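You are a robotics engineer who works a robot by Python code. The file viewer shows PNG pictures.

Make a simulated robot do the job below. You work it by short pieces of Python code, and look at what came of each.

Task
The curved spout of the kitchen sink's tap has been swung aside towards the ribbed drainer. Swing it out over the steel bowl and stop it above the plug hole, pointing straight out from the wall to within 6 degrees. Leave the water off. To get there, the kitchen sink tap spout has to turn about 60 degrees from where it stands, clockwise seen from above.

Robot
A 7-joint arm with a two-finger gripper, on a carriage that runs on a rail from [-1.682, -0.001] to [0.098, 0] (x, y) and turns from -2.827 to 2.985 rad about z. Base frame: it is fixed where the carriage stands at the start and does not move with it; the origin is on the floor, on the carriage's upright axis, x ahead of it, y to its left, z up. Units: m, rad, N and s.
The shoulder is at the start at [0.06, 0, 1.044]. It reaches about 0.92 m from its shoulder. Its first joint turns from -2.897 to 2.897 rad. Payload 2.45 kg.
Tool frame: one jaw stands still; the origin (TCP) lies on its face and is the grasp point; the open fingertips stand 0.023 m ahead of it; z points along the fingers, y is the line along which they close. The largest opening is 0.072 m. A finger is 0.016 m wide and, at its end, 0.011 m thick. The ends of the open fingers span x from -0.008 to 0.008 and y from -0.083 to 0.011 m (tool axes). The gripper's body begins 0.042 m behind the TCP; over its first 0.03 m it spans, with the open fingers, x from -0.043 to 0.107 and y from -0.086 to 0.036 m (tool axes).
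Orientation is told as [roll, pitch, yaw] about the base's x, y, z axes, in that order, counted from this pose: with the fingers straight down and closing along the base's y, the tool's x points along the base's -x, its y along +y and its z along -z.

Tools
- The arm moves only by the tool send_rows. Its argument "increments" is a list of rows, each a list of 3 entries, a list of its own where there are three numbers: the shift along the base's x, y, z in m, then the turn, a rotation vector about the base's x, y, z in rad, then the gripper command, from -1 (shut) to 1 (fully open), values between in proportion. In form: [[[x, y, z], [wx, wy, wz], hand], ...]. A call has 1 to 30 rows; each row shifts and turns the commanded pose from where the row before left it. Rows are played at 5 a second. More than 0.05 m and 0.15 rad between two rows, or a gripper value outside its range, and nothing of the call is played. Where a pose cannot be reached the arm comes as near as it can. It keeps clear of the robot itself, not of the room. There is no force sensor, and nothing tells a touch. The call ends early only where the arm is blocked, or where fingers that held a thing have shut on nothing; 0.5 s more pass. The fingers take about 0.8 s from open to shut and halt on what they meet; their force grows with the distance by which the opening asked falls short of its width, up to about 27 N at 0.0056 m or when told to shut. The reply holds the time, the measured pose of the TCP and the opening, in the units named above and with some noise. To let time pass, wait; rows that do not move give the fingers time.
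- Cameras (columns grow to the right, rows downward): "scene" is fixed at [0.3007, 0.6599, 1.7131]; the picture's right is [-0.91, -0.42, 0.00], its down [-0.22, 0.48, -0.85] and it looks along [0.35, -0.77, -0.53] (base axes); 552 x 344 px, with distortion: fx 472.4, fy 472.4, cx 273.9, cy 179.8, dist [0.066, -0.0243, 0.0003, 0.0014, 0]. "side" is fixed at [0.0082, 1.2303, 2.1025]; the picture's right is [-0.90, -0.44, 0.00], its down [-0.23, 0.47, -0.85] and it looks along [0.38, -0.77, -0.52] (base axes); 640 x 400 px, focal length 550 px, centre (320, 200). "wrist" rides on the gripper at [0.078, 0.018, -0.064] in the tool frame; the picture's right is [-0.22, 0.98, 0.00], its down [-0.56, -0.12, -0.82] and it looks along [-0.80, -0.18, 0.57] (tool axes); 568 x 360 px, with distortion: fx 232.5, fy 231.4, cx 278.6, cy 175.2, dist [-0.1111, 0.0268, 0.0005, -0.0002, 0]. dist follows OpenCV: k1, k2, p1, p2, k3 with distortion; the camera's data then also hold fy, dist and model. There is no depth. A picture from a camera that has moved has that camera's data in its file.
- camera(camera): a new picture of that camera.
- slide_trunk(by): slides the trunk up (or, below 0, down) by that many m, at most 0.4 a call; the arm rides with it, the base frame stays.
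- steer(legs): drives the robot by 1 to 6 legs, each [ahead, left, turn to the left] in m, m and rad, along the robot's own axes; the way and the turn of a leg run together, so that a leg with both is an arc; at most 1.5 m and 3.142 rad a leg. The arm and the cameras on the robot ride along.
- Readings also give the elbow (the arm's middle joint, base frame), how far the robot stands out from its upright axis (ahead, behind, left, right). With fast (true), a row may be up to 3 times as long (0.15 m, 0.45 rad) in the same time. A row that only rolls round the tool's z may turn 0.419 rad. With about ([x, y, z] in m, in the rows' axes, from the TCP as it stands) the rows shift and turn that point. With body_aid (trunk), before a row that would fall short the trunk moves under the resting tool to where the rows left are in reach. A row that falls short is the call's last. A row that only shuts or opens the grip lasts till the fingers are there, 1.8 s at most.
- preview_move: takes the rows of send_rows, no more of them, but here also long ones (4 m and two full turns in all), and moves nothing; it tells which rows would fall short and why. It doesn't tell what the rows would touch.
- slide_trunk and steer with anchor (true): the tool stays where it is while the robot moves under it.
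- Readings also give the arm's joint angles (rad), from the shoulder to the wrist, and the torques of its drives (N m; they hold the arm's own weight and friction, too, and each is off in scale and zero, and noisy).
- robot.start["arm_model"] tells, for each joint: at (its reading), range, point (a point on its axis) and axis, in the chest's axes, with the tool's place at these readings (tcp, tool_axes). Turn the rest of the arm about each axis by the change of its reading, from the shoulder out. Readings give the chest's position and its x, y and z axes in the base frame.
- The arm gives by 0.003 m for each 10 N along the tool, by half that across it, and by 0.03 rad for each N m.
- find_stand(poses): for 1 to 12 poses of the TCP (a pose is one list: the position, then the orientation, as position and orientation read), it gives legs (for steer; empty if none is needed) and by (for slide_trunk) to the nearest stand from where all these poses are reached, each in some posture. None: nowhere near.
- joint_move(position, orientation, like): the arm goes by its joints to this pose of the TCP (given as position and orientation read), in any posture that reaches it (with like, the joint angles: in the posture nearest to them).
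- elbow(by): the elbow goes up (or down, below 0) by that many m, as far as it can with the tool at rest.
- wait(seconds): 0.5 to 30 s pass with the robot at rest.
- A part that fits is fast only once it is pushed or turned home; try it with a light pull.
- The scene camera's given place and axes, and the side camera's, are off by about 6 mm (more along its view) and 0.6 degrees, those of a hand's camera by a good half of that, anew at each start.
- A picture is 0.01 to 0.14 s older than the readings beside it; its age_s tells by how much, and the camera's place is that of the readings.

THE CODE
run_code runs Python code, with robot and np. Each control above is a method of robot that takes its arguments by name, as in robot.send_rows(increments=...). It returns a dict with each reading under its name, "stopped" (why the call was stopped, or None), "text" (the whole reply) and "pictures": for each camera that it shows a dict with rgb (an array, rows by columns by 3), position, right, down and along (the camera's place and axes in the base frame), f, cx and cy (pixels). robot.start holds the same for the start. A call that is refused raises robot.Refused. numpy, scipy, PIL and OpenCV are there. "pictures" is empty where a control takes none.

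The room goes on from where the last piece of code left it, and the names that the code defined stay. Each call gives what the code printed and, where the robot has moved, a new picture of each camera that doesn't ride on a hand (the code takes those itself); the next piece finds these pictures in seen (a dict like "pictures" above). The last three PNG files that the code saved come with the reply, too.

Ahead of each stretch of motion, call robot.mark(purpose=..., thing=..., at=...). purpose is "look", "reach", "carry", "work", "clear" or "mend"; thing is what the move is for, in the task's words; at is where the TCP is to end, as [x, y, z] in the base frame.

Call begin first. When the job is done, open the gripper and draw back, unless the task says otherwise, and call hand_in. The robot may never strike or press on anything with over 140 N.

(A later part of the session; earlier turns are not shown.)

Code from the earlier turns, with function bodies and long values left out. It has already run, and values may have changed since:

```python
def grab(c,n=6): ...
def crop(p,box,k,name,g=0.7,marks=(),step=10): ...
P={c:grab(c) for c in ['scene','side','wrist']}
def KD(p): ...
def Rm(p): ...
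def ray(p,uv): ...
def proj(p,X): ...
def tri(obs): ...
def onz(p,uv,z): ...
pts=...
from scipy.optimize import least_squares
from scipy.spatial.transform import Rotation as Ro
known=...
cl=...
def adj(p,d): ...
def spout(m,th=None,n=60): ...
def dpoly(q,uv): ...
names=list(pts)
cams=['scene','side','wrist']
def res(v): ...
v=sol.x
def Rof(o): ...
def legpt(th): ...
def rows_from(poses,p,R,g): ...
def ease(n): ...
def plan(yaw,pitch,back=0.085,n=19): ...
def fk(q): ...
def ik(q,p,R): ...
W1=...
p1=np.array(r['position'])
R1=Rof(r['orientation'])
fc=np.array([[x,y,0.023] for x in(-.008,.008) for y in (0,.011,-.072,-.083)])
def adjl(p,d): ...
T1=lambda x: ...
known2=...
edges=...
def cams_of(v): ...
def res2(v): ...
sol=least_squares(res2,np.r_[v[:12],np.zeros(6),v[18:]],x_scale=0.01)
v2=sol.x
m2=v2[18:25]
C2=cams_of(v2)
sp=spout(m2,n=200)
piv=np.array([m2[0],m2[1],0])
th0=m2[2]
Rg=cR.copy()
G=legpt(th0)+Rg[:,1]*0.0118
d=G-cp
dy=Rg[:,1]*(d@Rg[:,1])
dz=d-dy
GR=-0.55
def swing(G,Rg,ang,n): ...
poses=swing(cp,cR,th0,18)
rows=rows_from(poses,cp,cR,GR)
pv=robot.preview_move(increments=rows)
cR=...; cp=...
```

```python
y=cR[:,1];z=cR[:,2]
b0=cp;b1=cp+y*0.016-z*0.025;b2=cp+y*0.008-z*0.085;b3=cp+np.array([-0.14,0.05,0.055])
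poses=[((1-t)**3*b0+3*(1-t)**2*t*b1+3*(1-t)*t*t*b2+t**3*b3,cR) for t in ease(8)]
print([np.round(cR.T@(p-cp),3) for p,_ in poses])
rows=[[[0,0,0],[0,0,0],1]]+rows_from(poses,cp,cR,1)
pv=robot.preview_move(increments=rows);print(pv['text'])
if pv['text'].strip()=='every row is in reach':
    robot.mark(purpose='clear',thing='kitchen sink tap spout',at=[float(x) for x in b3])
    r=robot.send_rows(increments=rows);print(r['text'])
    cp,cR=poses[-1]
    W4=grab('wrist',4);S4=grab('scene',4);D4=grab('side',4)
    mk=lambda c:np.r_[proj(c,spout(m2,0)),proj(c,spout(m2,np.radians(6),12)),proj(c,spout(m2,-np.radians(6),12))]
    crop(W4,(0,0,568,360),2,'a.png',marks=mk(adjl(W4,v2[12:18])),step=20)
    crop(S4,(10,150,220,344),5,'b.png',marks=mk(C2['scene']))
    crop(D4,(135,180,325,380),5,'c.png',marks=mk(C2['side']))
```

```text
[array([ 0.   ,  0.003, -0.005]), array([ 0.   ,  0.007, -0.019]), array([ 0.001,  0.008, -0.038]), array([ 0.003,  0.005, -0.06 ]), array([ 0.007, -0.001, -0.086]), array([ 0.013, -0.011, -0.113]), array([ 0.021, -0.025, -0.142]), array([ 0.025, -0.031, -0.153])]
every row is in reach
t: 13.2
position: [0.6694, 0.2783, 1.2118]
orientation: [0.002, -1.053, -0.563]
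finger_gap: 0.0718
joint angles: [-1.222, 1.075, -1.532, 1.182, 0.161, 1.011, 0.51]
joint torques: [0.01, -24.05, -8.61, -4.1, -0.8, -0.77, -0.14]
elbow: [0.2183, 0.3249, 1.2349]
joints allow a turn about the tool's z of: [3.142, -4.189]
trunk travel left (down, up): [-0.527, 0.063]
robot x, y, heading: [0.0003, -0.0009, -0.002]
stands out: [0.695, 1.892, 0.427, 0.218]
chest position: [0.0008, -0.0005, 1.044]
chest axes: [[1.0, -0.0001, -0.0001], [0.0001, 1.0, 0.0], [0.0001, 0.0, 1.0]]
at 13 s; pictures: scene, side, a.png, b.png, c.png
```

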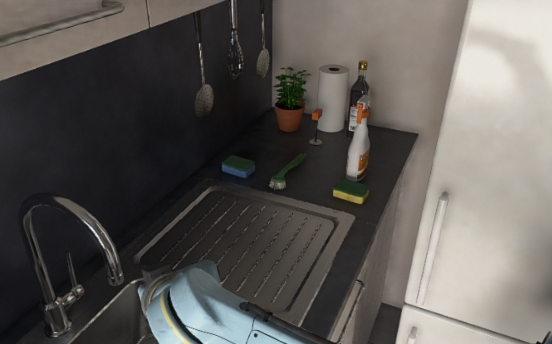

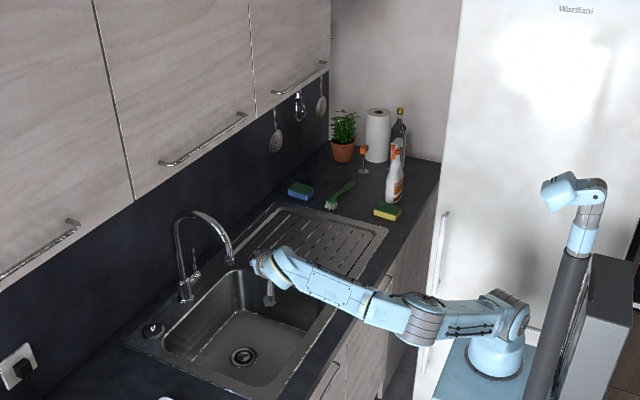

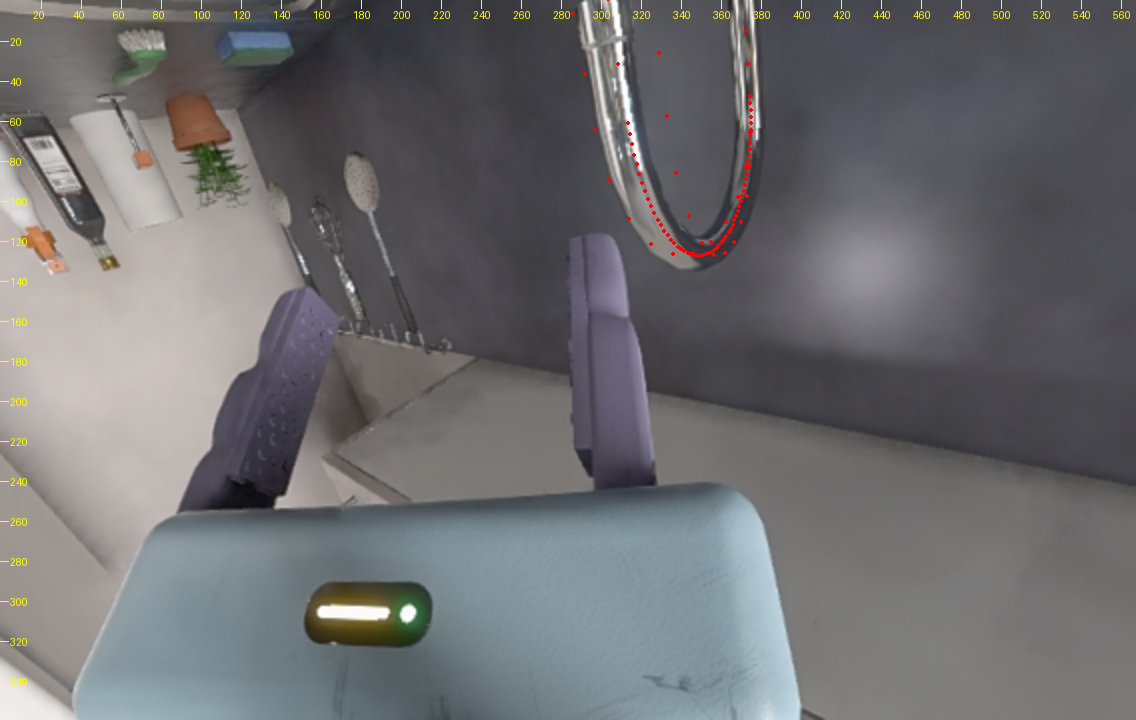

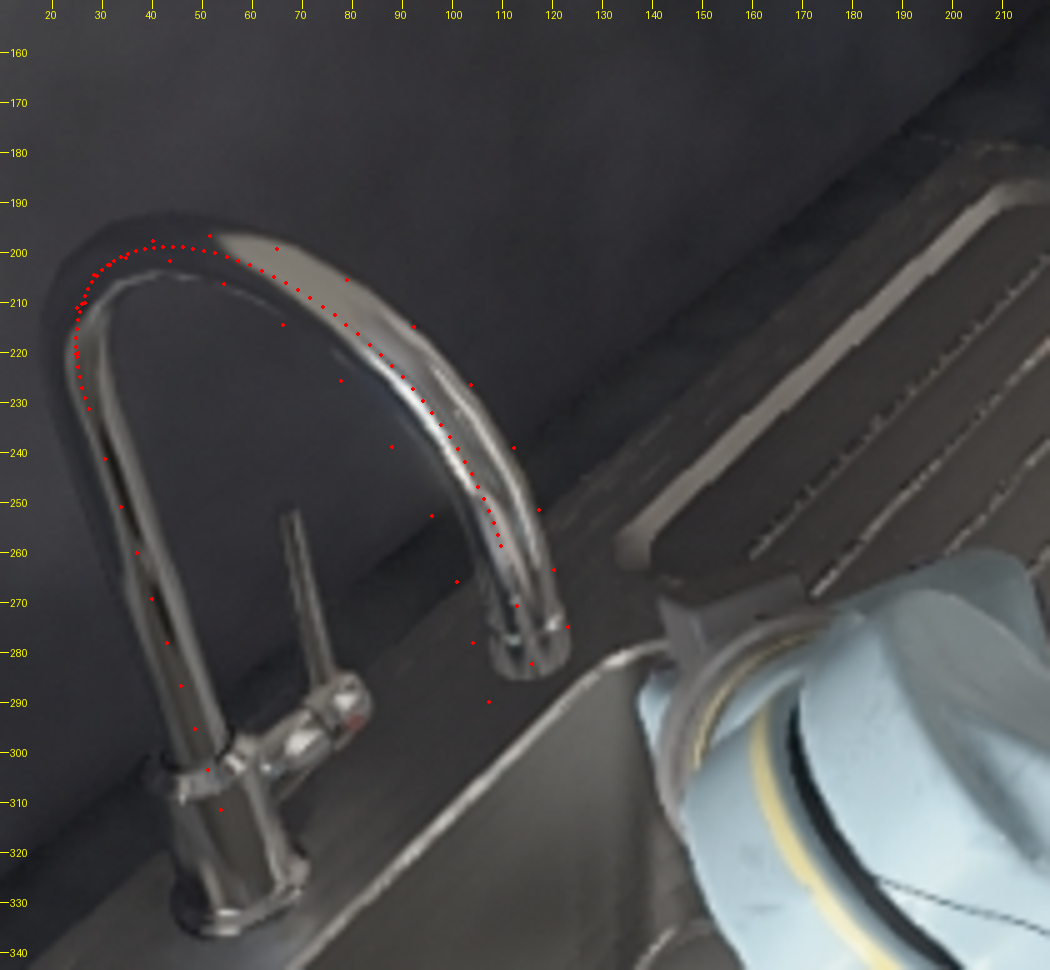

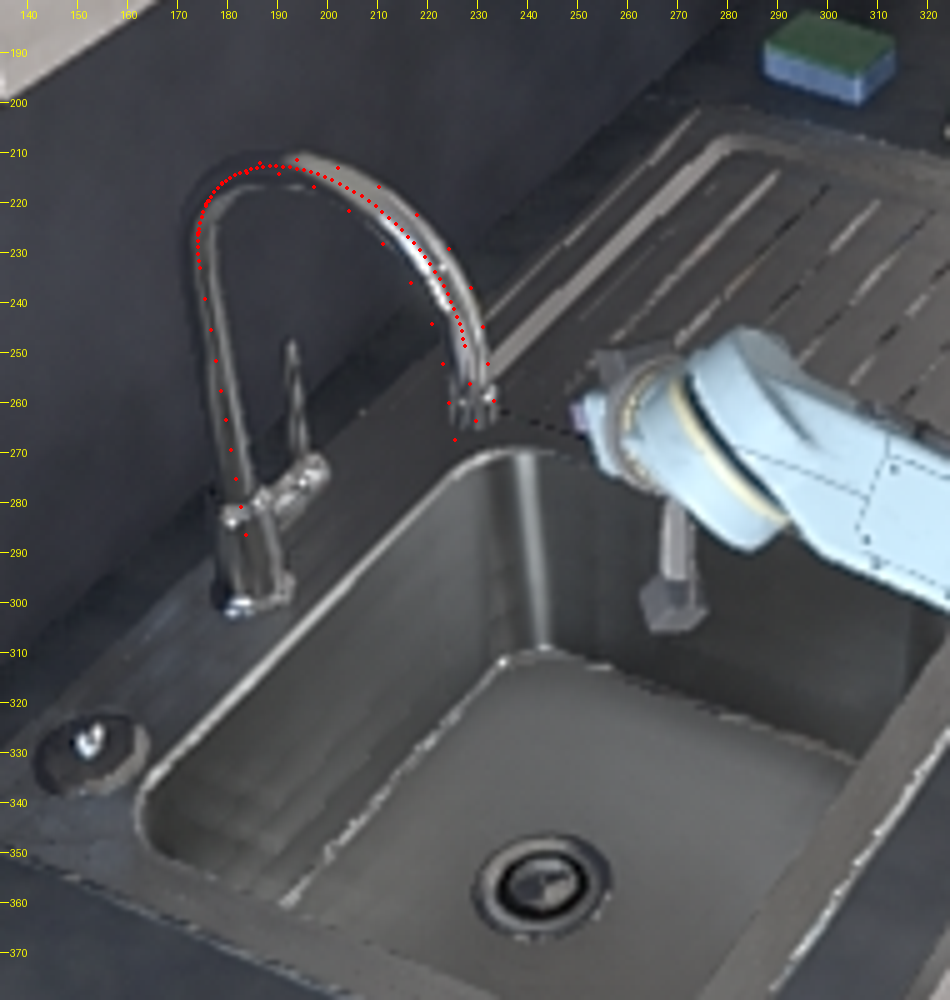

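Request:
hand_in()

```text
Handed in.
```

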